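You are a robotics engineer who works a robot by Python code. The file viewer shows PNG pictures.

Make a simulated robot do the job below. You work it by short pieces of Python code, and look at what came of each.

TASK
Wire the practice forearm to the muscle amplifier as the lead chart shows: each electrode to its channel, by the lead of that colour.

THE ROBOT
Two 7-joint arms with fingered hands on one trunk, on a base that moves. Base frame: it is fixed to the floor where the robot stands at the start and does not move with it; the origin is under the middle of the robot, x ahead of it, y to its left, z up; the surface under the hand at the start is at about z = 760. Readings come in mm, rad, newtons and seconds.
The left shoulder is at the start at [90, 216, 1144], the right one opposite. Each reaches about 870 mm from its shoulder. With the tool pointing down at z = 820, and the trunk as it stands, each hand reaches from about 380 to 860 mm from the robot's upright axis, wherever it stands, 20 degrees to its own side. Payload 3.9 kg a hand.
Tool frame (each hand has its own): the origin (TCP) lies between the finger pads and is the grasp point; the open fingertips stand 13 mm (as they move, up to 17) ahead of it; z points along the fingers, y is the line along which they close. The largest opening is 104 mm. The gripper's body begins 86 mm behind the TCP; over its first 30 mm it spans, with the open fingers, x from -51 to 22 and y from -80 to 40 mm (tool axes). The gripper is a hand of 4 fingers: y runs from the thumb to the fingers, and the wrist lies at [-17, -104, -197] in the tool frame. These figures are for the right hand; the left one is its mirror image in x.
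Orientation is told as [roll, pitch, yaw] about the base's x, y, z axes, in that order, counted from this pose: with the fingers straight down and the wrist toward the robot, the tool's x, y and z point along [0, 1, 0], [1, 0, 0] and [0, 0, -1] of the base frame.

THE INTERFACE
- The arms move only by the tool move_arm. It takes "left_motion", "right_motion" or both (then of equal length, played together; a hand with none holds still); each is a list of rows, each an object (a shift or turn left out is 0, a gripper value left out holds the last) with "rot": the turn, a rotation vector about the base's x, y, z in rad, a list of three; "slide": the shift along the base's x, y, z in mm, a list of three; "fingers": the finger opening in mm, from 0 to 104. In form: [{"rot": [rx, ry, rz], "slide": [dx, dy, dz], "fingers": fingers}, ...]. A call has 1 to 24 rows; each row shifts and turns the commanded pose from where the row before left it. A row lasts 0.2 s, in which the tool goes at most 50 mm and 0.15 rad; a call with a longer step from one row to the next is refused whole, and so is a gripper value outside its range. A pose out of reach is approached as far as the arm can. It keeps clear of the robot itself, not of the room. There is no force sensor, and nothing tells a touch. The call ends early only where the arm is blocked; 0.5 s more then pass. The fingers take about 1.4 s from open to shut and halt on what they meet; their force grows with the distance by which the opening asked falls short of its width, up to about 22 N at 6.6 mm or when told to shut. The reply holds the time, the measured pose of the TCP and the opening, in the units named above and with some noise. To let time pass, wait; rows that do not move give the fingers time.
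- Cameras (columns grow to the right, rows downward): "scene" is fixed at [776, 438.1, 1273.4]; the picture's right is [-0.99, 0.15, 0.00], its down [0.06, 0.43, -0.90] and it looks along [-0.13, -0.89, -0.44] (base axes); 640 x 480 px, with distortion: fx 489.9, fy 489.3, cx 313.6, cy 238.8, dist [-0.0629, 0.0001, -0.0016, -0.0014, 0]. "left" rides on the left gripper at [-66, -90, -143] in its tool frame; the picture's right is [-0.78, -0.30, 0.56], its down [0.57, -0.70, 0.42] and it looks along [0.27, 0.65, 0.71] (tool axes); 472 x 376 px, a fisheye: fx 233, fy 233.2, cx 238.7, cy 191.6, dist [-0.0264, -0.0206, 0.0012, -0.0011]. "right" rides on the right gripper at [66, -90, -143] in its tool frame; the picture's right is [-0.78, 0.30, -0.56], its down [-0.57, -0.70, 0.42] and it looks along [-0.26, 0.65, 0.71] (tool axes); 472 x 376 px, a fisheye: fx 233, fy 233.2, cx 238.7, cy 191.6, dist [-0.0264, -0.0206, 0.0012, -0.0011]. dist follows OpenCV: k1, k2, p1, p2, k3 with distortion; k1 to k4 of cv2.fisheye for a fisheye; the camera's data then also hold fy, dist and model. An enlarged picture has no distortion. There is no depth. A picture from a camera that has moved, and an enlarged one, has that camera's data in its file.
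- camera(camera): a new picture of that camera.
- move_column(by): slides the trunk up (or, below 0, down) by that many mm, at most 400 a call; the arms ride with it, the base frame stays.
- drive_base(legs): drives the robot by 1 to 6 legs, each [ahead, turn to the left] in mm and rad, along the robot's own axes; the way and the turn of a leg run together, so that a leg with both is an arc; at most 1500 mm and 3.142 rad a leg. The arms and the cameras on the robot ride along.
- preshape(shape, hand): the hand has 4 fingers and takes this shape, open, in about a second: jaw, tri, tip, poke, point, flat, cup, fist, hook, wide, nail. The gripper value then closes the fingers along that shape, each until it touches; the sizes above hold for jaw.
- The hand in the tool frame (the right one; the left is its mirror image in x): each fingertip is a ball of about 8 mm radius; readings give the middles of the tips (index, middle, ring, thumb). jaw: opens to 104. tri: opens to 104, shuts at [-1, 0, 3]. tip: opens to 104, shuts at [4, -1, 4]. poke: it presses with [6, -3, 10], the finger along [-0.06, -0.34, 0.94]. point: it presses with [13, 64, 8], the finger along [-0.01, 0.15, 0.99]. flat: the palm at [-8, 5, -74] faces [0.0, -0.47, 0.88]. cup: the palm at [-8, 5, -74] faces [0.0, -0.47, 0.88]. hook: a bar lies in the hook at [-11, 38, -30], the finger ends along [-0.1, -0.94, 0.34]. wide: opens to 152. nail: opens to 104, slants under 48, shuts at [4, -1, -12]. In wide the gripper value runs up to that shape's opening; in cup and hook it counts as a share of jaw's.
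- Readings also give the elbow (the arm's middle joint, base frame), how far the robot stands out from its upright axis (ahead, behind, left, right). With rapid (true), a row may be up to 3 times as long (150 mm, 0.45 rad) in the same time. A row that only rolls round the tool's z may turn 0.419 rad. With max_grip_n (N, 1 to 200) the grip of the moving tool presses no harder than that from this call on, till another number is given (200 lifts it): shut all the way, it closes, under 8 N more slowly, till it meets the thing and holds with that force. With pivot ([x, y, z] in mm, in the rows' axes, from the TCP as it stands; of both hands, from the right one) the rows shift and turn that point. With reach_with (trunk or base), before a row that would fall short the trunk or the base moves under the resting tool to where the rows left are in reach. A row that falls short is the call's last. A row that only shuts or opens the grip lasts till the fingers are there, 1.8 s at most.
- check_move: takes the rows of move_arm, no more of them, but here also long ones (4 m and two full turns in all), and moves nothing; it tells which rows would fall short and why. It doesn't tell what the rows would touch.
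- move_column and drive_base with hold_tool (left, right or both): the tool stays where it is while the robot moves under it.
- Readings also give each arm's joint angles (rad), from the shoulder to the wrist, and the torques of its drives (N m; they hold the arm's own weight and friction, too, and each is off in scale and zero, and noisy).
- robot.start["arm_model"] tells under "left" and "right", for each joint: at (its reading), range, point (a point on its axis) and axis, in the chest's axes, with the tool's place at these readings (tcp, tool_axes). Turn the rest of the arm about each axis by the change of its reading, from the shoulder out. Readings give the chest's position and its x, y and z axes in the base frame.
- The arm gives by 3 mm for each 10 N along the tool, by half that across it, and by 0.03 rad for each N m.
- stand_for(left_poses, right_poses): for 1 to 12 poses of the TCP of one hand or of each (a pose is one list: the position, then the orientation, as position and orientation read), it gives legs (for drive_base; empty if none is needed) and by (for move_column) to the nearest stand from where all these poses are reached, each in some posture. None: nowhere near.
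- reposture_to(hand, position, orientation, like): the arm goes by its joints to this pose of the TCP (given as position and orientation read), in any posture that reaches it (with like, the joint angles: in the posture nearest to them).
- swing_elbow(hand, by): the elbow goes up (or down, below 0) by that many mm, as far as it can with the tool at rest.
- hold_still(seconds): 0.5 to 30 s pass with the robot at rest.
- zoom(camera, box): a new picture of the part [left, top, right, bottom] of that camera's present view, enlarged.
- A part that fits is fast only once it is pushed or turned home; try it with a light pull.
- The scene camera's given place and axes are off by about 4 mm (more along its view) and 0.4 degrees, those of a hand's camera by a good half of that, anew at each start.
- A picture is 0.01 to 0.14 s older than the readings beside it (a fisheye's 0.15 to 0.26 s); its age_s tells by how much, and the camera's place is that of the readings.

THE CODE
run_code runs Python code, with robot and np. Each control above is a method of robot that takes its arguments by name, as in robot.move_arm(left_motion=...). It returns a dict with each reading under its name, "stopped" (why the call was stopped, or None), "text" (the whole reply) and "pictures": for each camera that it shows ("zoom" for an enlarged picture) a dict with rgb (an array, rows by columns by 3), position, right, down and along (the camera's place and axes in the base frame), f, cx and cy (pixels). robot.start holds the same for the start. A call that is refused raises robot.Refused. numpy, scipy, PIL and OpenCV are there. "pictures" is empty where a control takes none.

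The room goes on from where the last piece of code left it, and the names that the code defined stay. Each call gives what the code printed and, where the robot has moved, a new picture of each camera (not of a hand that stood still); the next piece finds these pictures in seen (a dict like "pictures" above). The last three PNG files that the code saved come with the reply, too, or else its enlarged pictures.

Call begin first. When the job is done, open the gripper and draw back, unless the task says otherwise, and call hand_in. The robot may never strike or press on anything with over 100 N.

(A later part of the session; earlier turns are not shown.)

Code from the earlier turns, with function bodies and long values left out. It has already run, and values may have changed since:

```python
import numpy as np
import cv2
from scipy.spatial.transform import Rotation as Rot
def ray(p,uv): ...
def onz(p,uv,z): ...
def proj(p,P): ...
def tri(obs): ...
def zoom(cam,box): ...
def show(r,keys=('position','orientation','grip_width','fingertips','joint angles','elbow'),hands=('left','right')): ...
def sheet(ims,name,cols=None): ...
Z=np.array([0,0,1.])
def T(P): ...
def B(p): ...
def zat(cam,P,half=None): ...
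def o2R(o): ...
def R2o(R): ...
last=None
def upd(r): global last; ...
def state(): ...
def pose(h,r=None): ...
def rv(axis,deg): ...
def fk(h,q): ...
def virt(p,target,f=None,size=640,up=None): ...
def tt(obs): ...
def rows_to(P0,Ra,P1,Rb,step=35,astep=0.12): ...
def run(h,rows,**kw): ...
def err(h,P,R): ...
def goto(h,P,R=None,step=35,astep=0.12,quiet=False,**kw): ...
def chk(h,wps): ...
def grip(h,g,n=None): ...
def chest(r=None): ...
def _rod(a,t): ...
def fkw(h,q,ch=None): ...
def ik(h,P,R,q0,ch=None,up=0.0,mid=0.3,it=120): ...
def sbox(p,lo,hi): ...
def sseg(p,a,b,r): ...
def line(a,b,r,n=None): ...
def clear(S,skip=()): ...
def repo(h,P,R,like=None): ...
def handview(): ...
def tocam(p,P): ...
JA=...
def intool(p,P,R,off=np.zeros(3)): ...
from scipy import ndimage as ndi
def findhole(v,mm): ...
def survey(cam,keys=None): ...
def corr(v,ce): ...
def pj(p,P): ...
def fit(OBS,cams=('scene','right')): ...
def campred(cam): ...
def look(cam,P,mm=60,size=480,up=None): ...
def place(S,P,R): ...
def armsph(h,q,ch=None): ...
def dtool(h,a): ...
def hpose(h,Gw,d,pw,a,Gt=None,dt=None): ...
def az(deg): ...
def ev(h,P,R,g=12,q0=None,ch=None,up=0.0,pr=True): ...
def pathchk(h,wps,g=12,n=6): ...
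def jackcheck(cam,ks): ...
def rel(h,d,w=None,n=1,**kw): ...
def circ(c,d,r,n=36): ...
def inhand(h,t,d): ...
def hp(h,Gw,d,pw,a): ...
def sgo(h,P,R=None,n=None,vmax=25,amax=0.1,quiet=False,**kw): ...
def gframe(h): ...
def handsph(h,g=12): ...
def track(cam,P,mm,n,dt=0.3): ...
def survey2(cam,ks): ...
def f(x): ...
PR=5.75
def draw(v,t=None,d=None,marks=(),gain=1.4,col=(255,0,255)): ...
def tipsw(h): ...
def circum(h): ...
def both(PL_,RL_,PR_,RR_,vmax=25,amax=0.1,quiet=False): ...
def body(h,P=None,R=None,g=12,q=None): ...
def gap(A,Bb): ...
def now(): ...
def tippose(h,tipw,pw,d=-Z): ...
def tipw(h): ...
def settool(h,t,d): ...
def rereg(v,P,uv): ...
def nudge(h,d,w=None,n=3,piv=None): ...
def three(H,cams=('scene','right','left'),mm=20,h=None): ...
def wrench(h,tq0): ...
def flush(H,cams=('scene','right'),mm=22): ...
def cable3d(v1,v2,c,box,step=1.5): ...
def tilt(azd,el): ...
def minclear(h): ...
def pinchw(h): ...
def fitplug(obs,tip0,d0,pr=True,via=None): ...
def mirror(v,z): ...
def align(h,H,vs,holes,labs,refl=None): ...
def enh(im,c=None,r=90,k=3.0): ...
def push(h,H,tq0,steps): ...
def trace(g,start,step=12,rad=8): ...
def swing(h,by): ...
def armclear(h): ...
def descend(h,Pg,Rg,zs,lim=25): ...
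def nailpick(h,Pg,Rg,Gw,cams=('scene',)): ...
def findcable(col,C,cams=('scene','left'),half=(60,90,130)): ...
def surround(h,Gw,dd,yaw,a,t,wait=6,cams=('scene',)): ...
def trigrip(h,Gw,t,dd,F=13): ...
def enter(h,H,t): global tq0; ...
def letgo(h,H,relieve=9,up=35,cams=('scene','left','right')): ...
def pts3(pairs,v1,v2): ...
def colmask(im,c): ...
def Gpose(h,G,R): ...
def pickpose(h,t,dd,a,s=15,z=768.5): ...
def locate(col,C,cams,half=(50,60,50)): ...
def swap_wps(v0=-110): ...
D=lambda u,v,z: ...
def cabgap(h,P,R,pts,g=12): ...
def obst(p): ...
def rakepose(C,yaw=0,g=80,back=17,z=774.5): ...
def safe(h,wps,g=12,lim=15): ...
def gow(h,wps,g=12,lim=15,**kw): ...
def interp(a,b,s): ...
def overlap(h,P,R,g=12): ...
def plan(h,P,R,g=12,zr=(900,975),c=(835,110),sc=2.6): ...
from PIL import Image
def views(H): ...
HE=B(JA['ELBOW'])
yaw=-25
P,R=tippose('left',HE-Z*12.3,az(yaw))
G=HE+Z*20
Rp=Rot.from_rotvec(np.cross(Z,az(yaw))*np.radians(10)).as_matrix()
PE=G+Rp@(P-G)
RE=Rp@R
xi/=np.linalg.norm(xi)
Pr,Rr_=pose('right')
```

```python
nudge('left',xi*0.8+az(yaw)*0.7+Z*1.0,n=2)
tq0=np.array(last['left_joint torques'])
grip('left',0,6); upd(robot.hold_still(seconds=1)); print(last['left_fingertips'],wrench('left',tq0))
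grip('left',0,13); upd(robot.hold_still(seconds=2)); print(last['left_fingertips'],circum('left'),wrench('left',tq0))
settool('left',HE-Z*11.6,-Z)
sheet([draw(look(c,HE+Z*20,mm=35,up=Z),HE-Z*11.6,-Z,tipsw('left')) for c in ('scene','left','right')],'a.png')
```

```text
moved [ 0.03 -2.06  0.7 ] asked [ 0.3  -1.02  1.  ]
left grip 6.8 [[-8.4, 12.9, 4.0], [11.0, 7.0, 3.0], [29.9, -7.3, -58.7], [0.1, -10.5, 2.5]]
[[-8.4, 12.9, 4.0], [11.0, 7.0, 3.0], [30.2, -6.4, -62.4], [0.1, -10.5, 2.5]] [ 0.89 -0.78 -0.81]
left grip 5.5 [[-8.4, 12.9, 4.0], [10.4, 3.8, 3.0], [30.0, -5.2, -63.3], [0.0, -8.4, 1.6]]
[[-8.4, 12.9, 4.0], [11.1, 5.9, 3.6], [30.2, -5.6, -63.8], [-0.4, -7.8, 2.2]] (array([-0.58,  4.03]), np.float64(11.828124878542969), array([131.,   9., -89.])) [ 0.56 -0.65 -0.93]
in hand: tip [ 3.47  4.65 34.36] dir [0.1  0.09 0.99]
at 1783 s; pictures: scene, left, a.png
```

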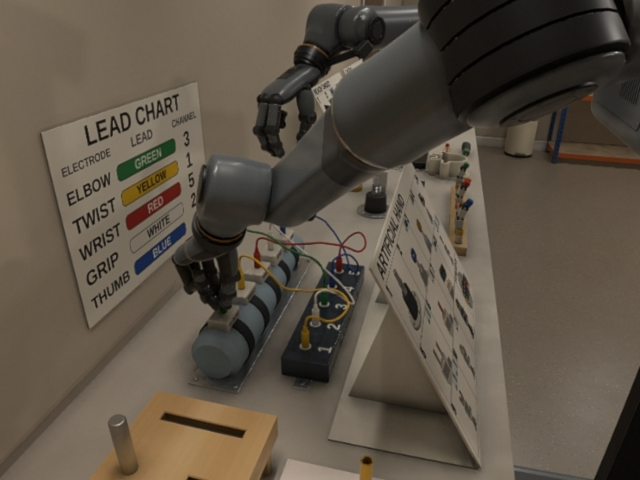

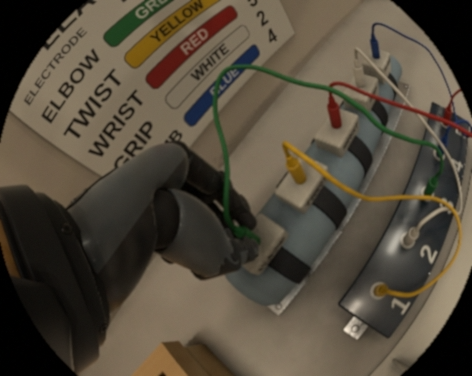

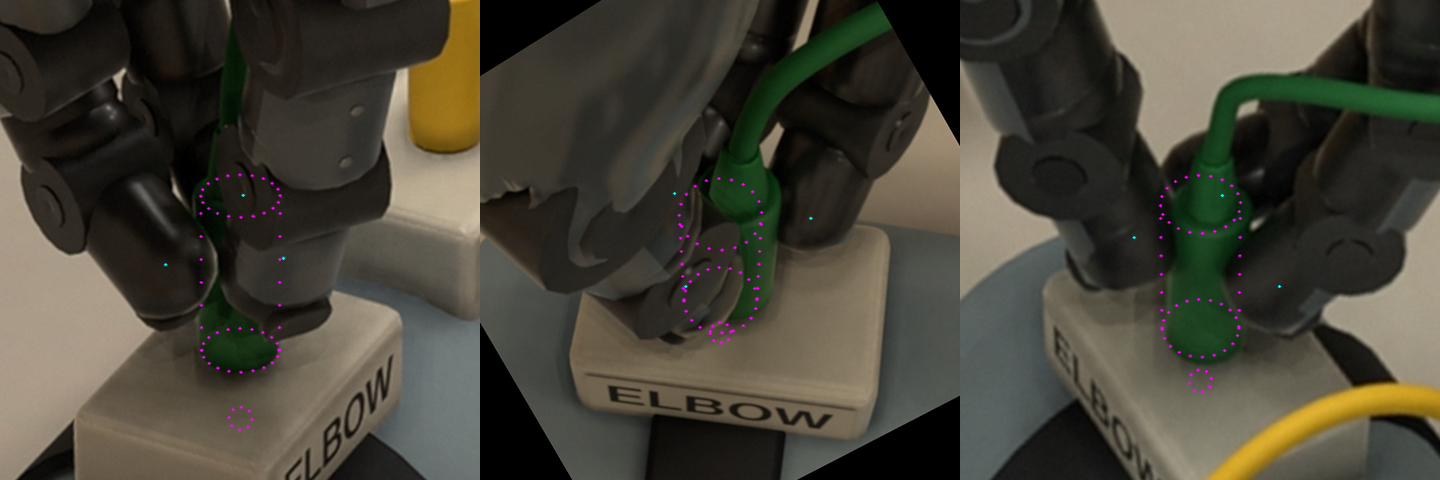

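```python
tq0=np.array(last['left_joint torques'])
push('left',HE,tq0,[3,3,2,2])
sheet(flush(HE,('scene','right')),'a.png'); print(minclear('left'),armclear('left'))
```

```text
asked 3 tip [  1.29  -0.28 -12.79] F [-1.65  0.89  5.38] [[-8.8, 12.3, 4.2], [11.0, 4.0, 3.1], [-0.4, -7.8, 2.2]]
asked 3 tip [  1.51  -0.6  -13.29] F [-1.47  1.32  7.54] [[-8.1, 11.7, 3.0], [10.9, 3.3, 3.1], [-0.4, -7.8, 2.2]]
asked 2 tip [  0.34  -0.38 -12.69] F [-1.88  1.13 10.53] [[-8.1, 11.7, 3.0], [11.2, 3.8, 1.8], [-0.4, -7.8, 2.2]]
asked 2 tip [  1.18  -0.75 -14.09] F [-1.27  1.6  11.44] [[-8.1, 11.7, 3.0], [11.0, 3.6, 2.7], [-0.4, -7.8, 2.2]]
(14.0, 'elec') (57.0, 'poster')
at 1788 s; pictures: scene, left, a.png
```

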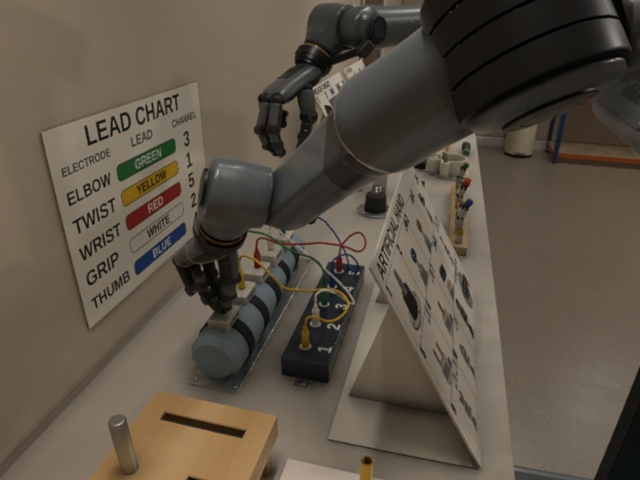

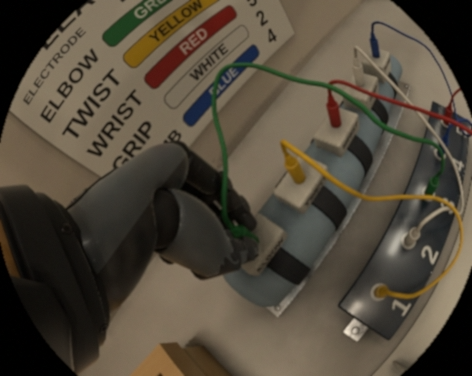

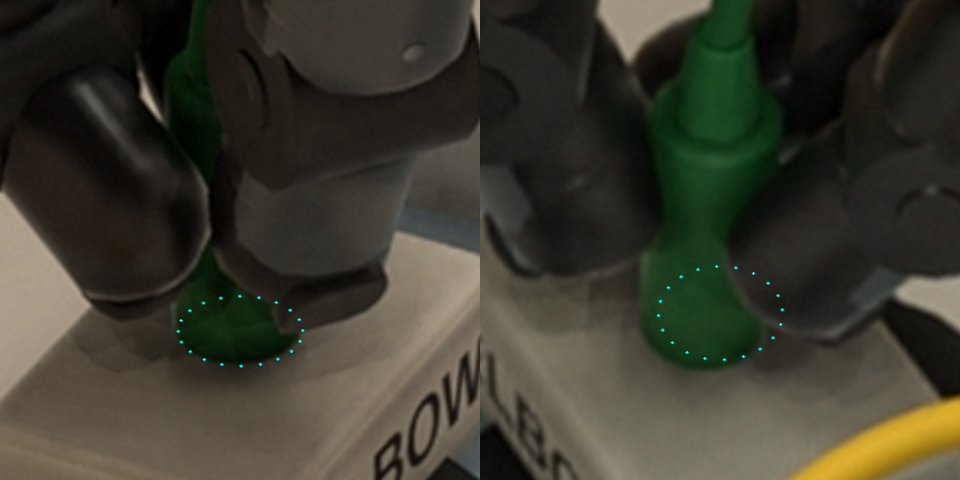

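```python
nudge('left',D(-1.0,0,-2),n=2); print(wrench('left',tq0))
push('left',HE,tq0,[2])
sheet(flush(HE,('scene','right')),'a.png'); print(minclear('left'),armclear('left'))
```

```text
moved [-0.72 -0.1  -1.4 ] asked [-1. -0. -2.]
[-2.09  2.16 14.2 ]
asked 2 tip [  0.19  -1.55 -15.78] F [-1.84  1.97 14.46] [[-8.1, 11.7, 3.0], [11.0, 3.6, 2.7], [-0.4, -7.8, 2.2]]
(12.1, 'elec') (54.4, 'poster')
at 1790 s; pictures: scene, a.png
```

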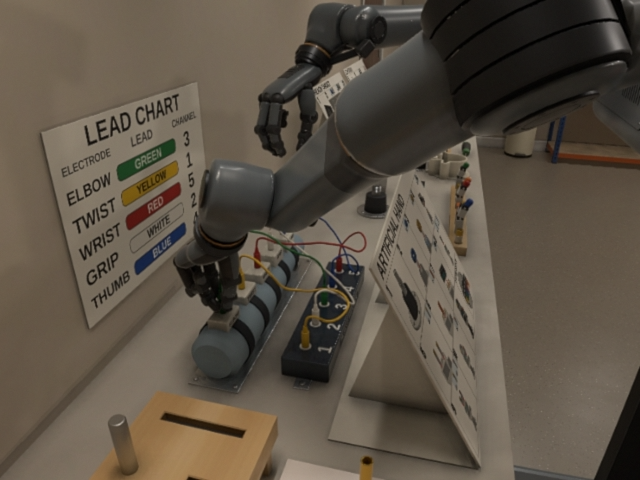

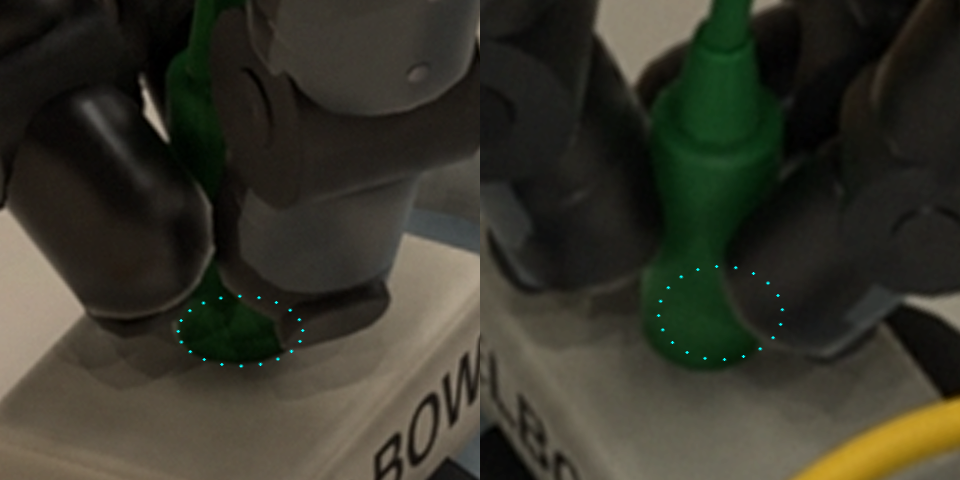

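```python
push('left',HE,tq0,[-7]); grip('left',28,200)
P,R=pose('left'); gow('left',[(P+Z*6,R),(PE-xi*40+Z*15,RE)],g=28,lim=8,vmax=8); print(minclear('left'),armclear('left'))
sheet([draw(look('scene',HE+Z*50,mm=110,up=Z)),draw(look('left',HE+Z*30,mm=90,up=Z)),draw(look('right',HE+Z*50,mm=100,up=Z))],'a.png')
```

```text
asked -7 tip [ -0.61  -0.99 -15.89] F [-1.33  0.44  6.61] [[-8.1, 11.7, 3.0], [11.0, 5.7, 3.6], [-0.4, -7.8, 2.2]]
left grip 28.6 [[-8.6, 21.9, 4.6], [10.7, 21.8, 3.7], [29.5, -7.5, -55.0], [-0.2, -22.7, 2.6]]
path: hand (12.2, 'elec') arm (53.0, 'poster') ik 0.0 q [ 1.13  1.07 -1.54  1.56  1.31 -0.53  0.46]
left at [823.16 175.59 881.1 ] err [-0.35  1.05 -0.4 ] 0.0 elbow [ 503.14  409.22 1259.1 ] q [1.215, 1.035, -1.71, 1.62, 1.141, -0.447, 0.723]
left at [842.42 213.47 896.2 ] err [-0.87 -0.57 -0.57] 0.09 elbow [ 502.33  414.76 1271.4 ] q [1.251, 1.059, -1.714, 1.546, 1.386, -0.438, 0.48]
(37.0, 'elec') (86.0, 'poster')
at 1797 s; pictures: scene, left, a.png
```

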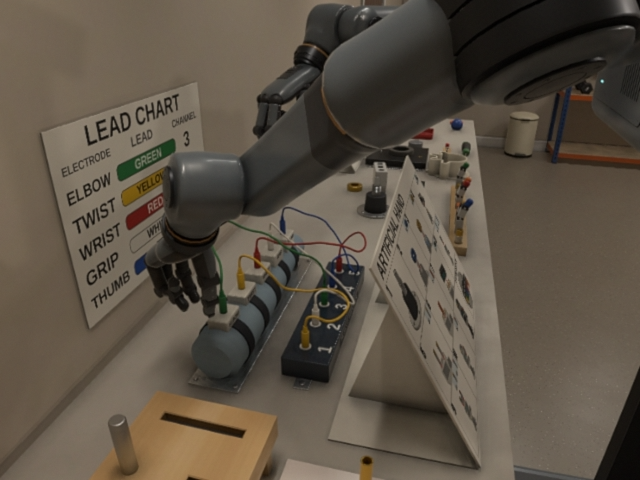

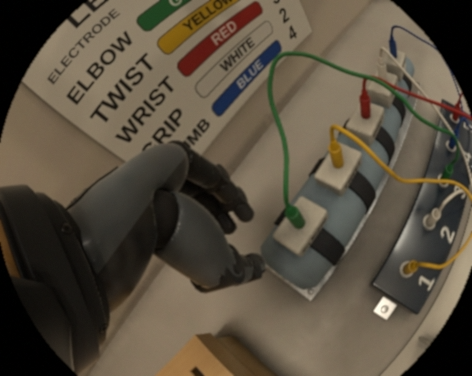

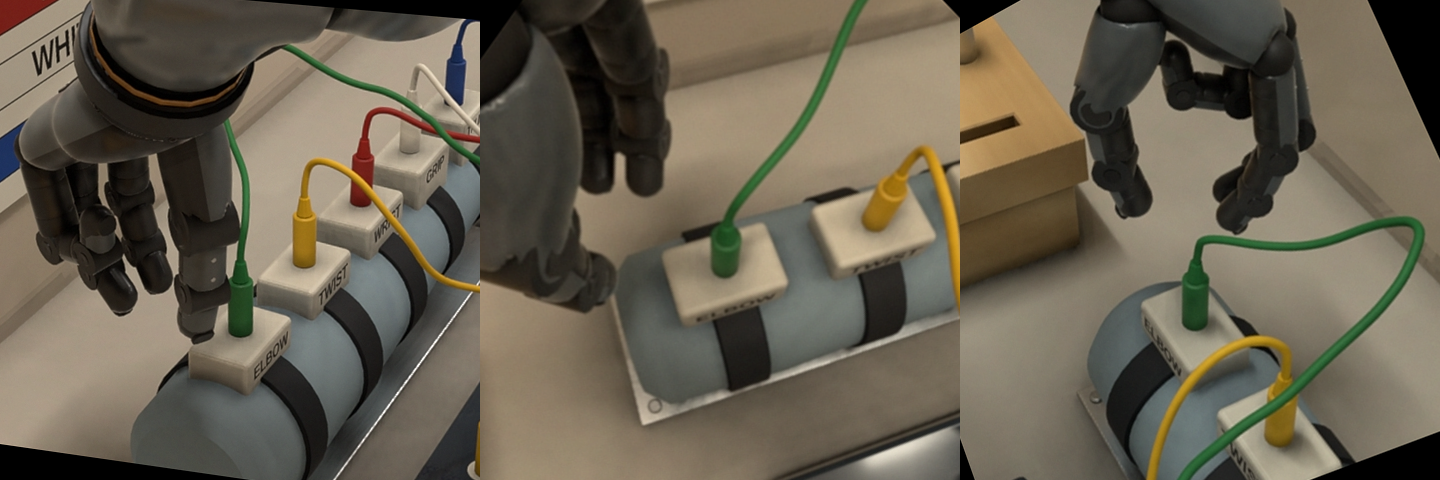

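```python
gow('left',[(PE-xi*50+Z*170,RE)],g=28,vmax=16); print(minclear('left'))
def gaps(ks):
    ims=[]
    for k in ks:
        H=B(JA[k]); acc=[]
        for i in range(3):
            v=look('scene',H,mm=12,up=Z); acc.append(v['rgb'].astype(float))
        im=np.mean(acc,0); prof=im[:,230:250].mean((1,2)); g=np.gradient(ndi.gaussian_filter1d(prof,2.0))
        e=H-v['position']; cs=np.hypot(e[0],e[1])/np.linalg.norm(e)
        ypred=pj(v,H-PR*np.r_[e[:2]/np.linalg.norm(e[:2]),0])[1]
        a=int(ypred)-25; y1=a+np.argmax(g[a:a+35]); print(k,'proud vs seated ones %.2f'%((ypred-y1)/20/cs+0.34))
        im=cv2.resize(np.clip(im*1.4,0,255).astype(np.uint8),(300,300)); cv2.putText(im,str(k),(5,25),0,0.8,(255,255,255),2); ims.append(im)
    sheet(ims,'a.png',5)
gaps(['ELBOW','TWIST','WRIST','GRIP','THUMB',1,2,3,4,5])
```

```text
path: hand (62.5, 'elec') arm (105.8, 'poster') ik 0.0 q [ 1.4   1.26 -1.51  1.72  1.59 -0.74  0.37]
left at [ 844.92  223.42 1050.5 ] err [ 0.77 -1.43  0.13] 0.09 elbow [ 474.27  437.04 1344.  ] q [1.466, 1.265, -1.6, 1.717, 1.625, -0.7, 0.361]
(120.6, 'wall')
ELBOW proud vs seated ones 0.21
TWIST proud vs seated ones 0.02
WRIST proud vs seated ones 0.32
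GRIP proud vs seated ones 0.06
THUMB proud vs seated ones 1.55
1 proud vs seated ones -0.03
2 proud vs seated ones -0.03
3 proud vs seated ones 0.36
4 proud vs seated ones 0.04
5 proud vs seated ones 0.03
at 1800 s; pictures: scene, left, a.png
```

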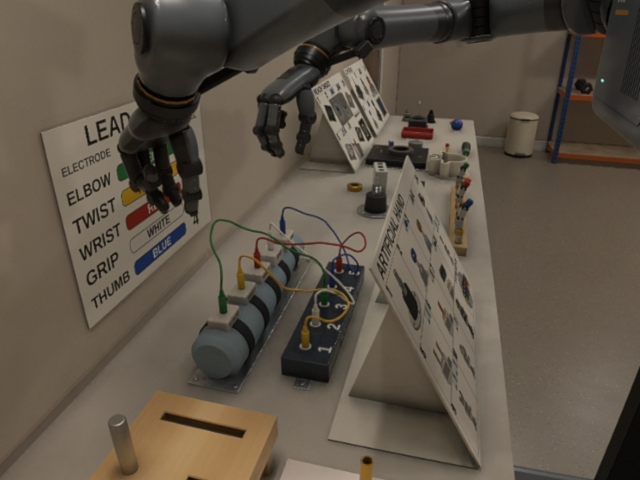

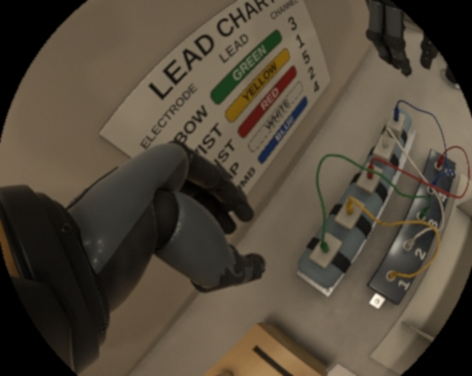

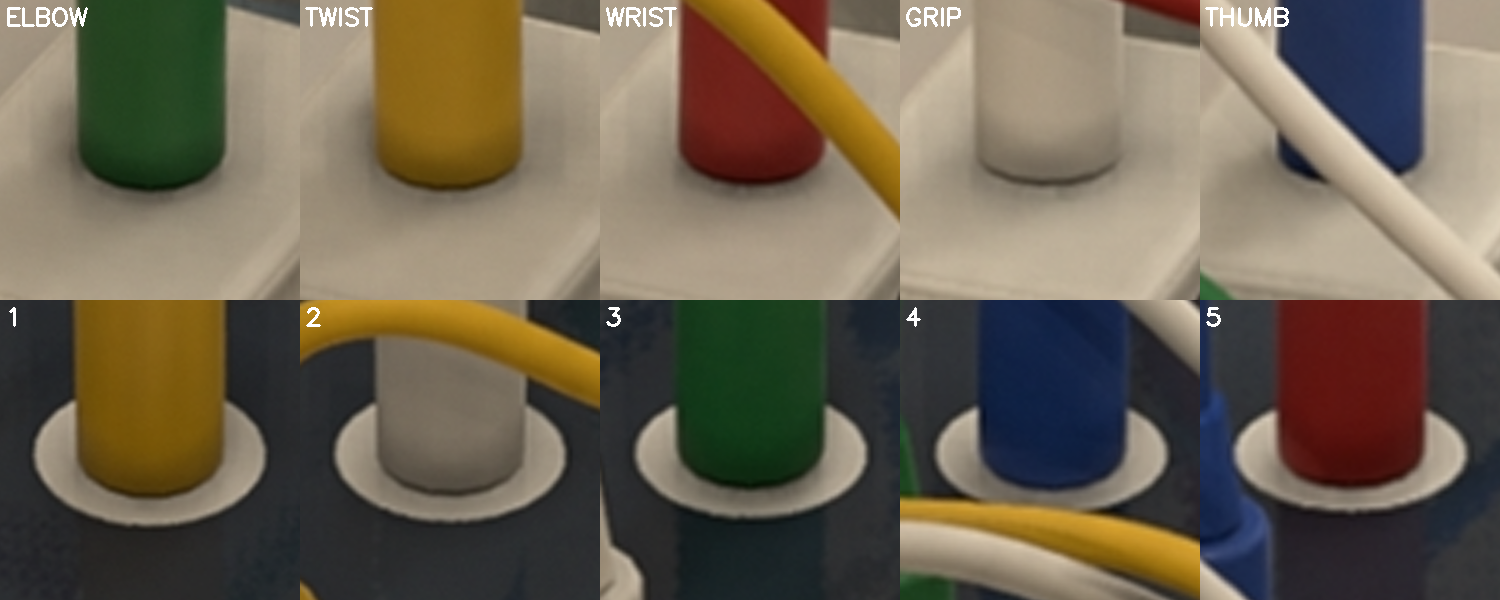

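```python
HTh=B(JA['THUMB'])
a=[draw(look(c,HTh+Z*12,mm=26,up=Z),HTh-Z*12.3,-Z) for c in ('scene','right')]
sheet(a,'b.png')
P,R=pose('left'); Pr,Rr_=pose('right')
wl=[(P+D(0,40,90),R),(P+D(-130,110,130),R)]; wr=[(Pr+D(0,-30,80),Rr_),(Pr+D(-110,-110,120),Rr_)]
print(gow('right',wr,g=26,vmax=25)); print(gow('left',wl,g=28,vmax=25))
print(minclear('left'),minclear('right'))
z=robot.zoom(camera='scene',box=[20,70,400,400])['pictures']['zoom']; Image.fromarray(np.clip(z['rgb']*1.3,0,255).astype(np.uint8)).resize((1280,int(1280*z['rgb'].shape[0]/z['rgb'].shape[1])),Image.LANCZOS).save('a.png')
```

```text
path: hand (163.8, 'poster') arm (186.0, 'poster') ik 0.0 q [ 0.96  1.65 -0.73  2.32  1.89 -0.86  0.08]
right at [ 790.55  -69.44 1130.6 ] err [-1.22  1.04  0.1 ] 0.14 elbow [ 489.88 -427.51 1279.5 ] q [1.143, 1.122, -0.963, 1.915, 1.566, -0.944, 0.166]
right at [ 678.58 -148.15 1170.6 ] err [ 0.76 -0.25  0.1 ] 0.14 elbow [ 365.22 -493.56 1346.5 ] q [0.955, 1.648, -0.737, 2.33, 1.874, -0.852, 0.094]
True
path: hand (120.2, 'wall') arm (223.9, 'poster') ik 0.0 q [ 1.45  1.89 -1.33  2.1   1.94 -0.95  0.1 ]
left at [ 843.69  263.19 1140.3 ] err [1.24 0.22 0.2 ] 0.18 elbow [ 447.68  450.79 1371.2 ] q [1.531, 1.377, -1.477, 1.684, 1.799, -0.89, 0.199]
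left at [ 716.54  334.06 1181.3 ] err [-1.61 -0.64 -0.8 ] 0.18 elbow [ 311.26  495.06 1395.2 ] q [1.536, 1.885, -1.428, 2.096, 1.936, -0.948, 0.098]
True
(202.6, 'poster') (164.7, 'poster')
at 1809 s; pictures: scene, right, left, b.png, a.png
```

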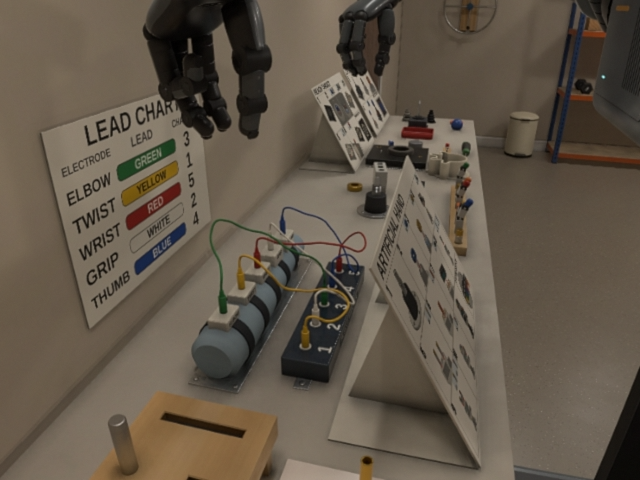

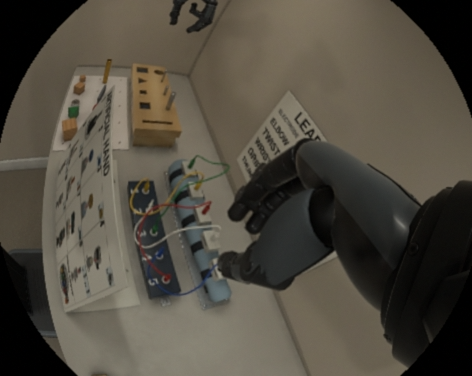

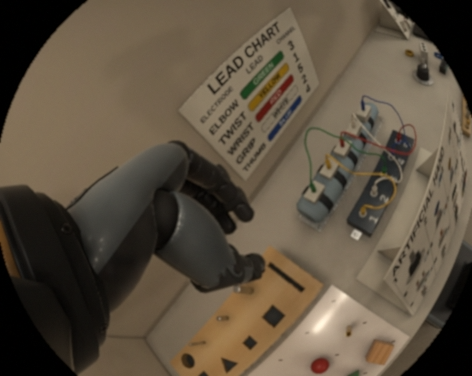

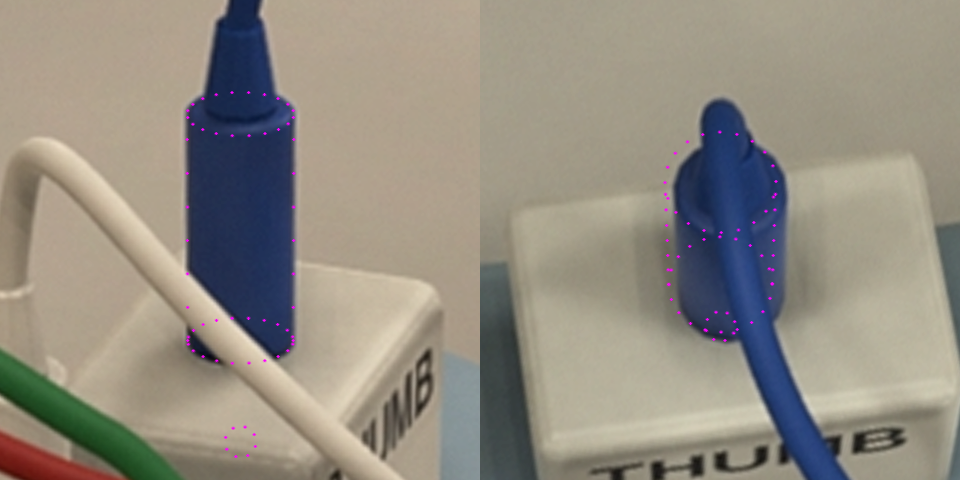

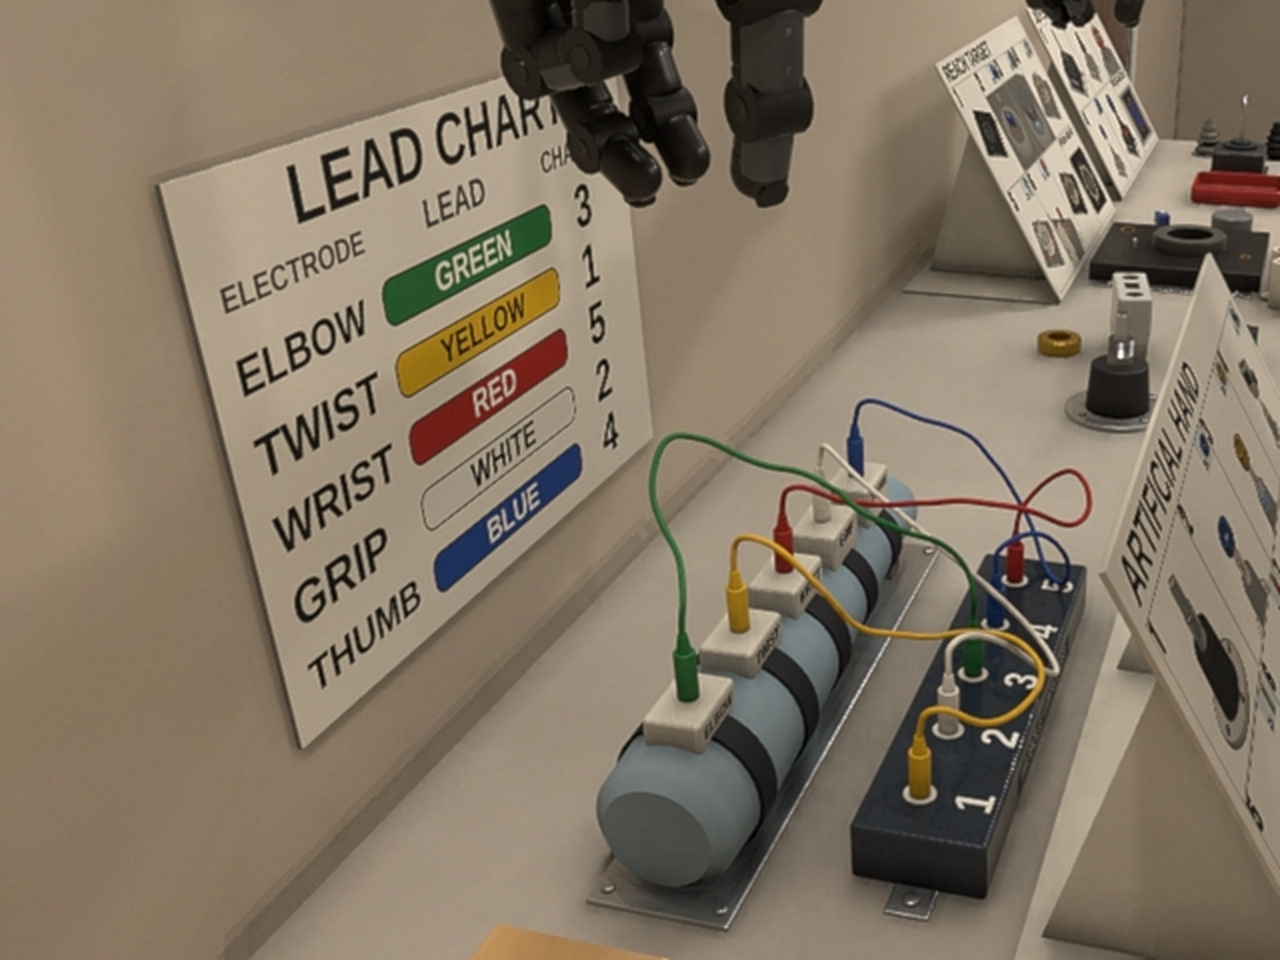

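```python
grip('left',70,200); grip('right',70,200)
upd(robot.hold_still(seconds=8))
gaps(['ELBOW','TWIST','WRIST','GRIP',1,2,3,4,5])
s0=robot.start['pictures']['scene']['rgb']; s1=robot.camera(camera='scene')['pictures']['scene']['rgb']
sheet([s0,s1],'b.png')
```

```text
left grip 67.9 [[-10.8, 41.7, 3.6], [10.5, 42.2, 3.8], [30.2, -6.8, -53.8], [0.5, -43.8, 2.9]]
right grip 69.6 [[10.7, 42.8, 4.0], [-10.5, 43.1, 3.5], [-28.9, -6.6, -53.7], [-0.2, -44.2, 2.5]]
ELBOW proud vs seated ones 0.21
TWIST proud vs seated ones 0.02
WRIST proud vs seated ones 0.26
GRIP proud vs seated ones 0.06
1 proud vs seated ones -0.03
2 proud vs seated ones -0.03
3 proud vs seated ones 0.42
4 proud vs seated ones 0.10
5 proud vs seated ones 0.03
at 1819 s; pictures: scene, right, left, a.png, b.png
```

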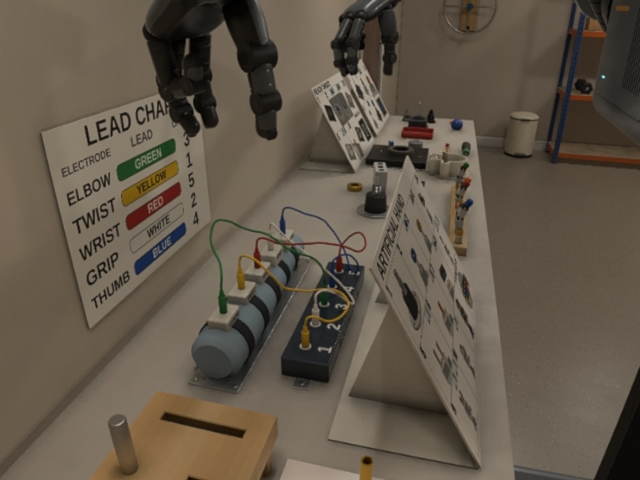

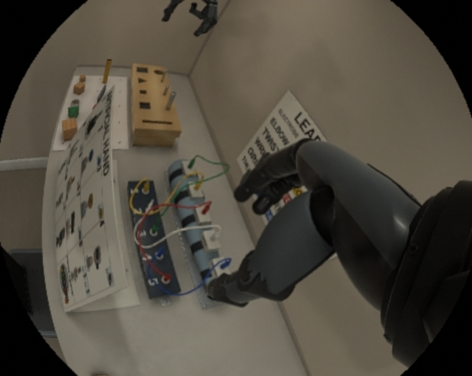

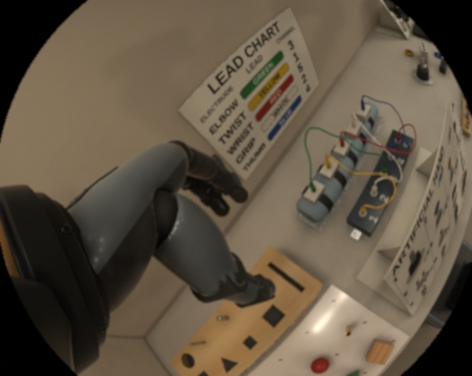

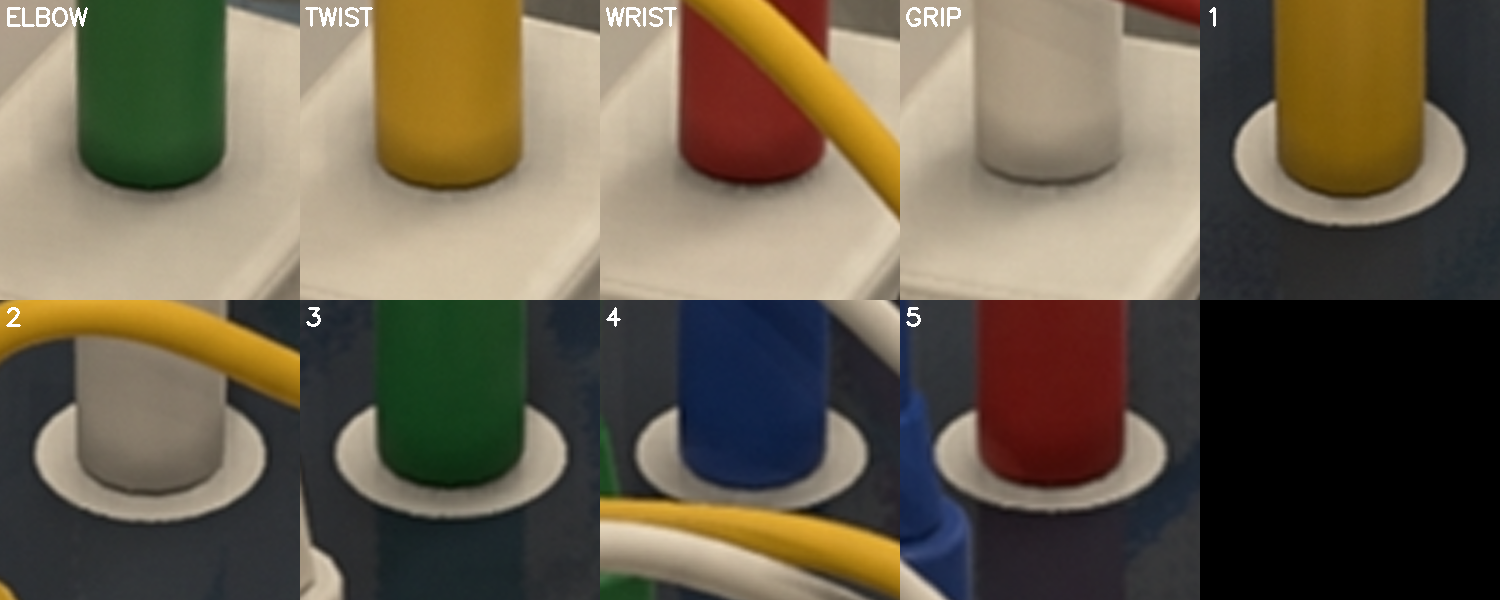

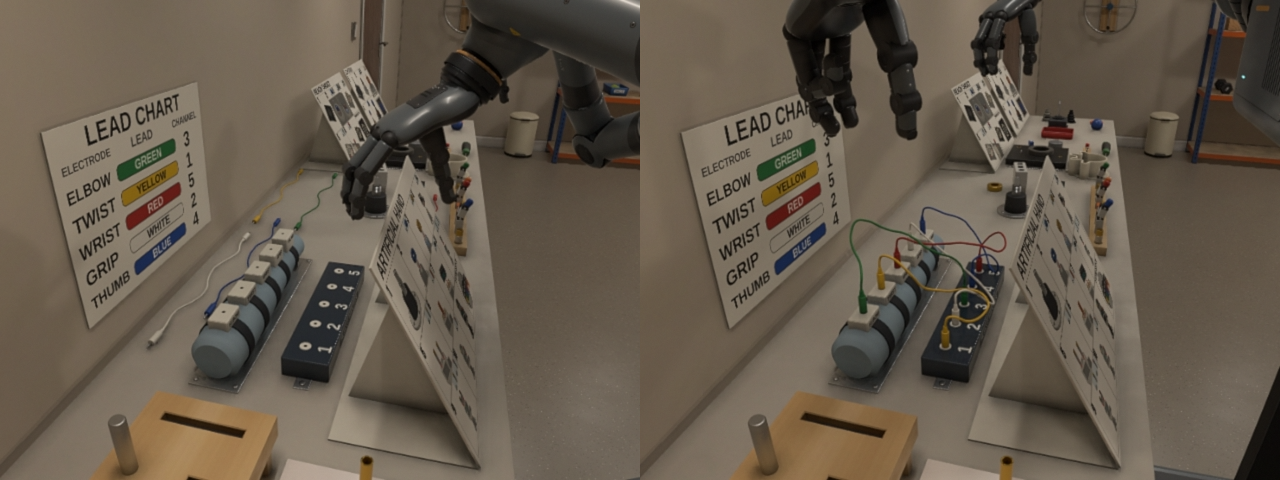

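Request:
hand_in()

```text
Handed in.
```

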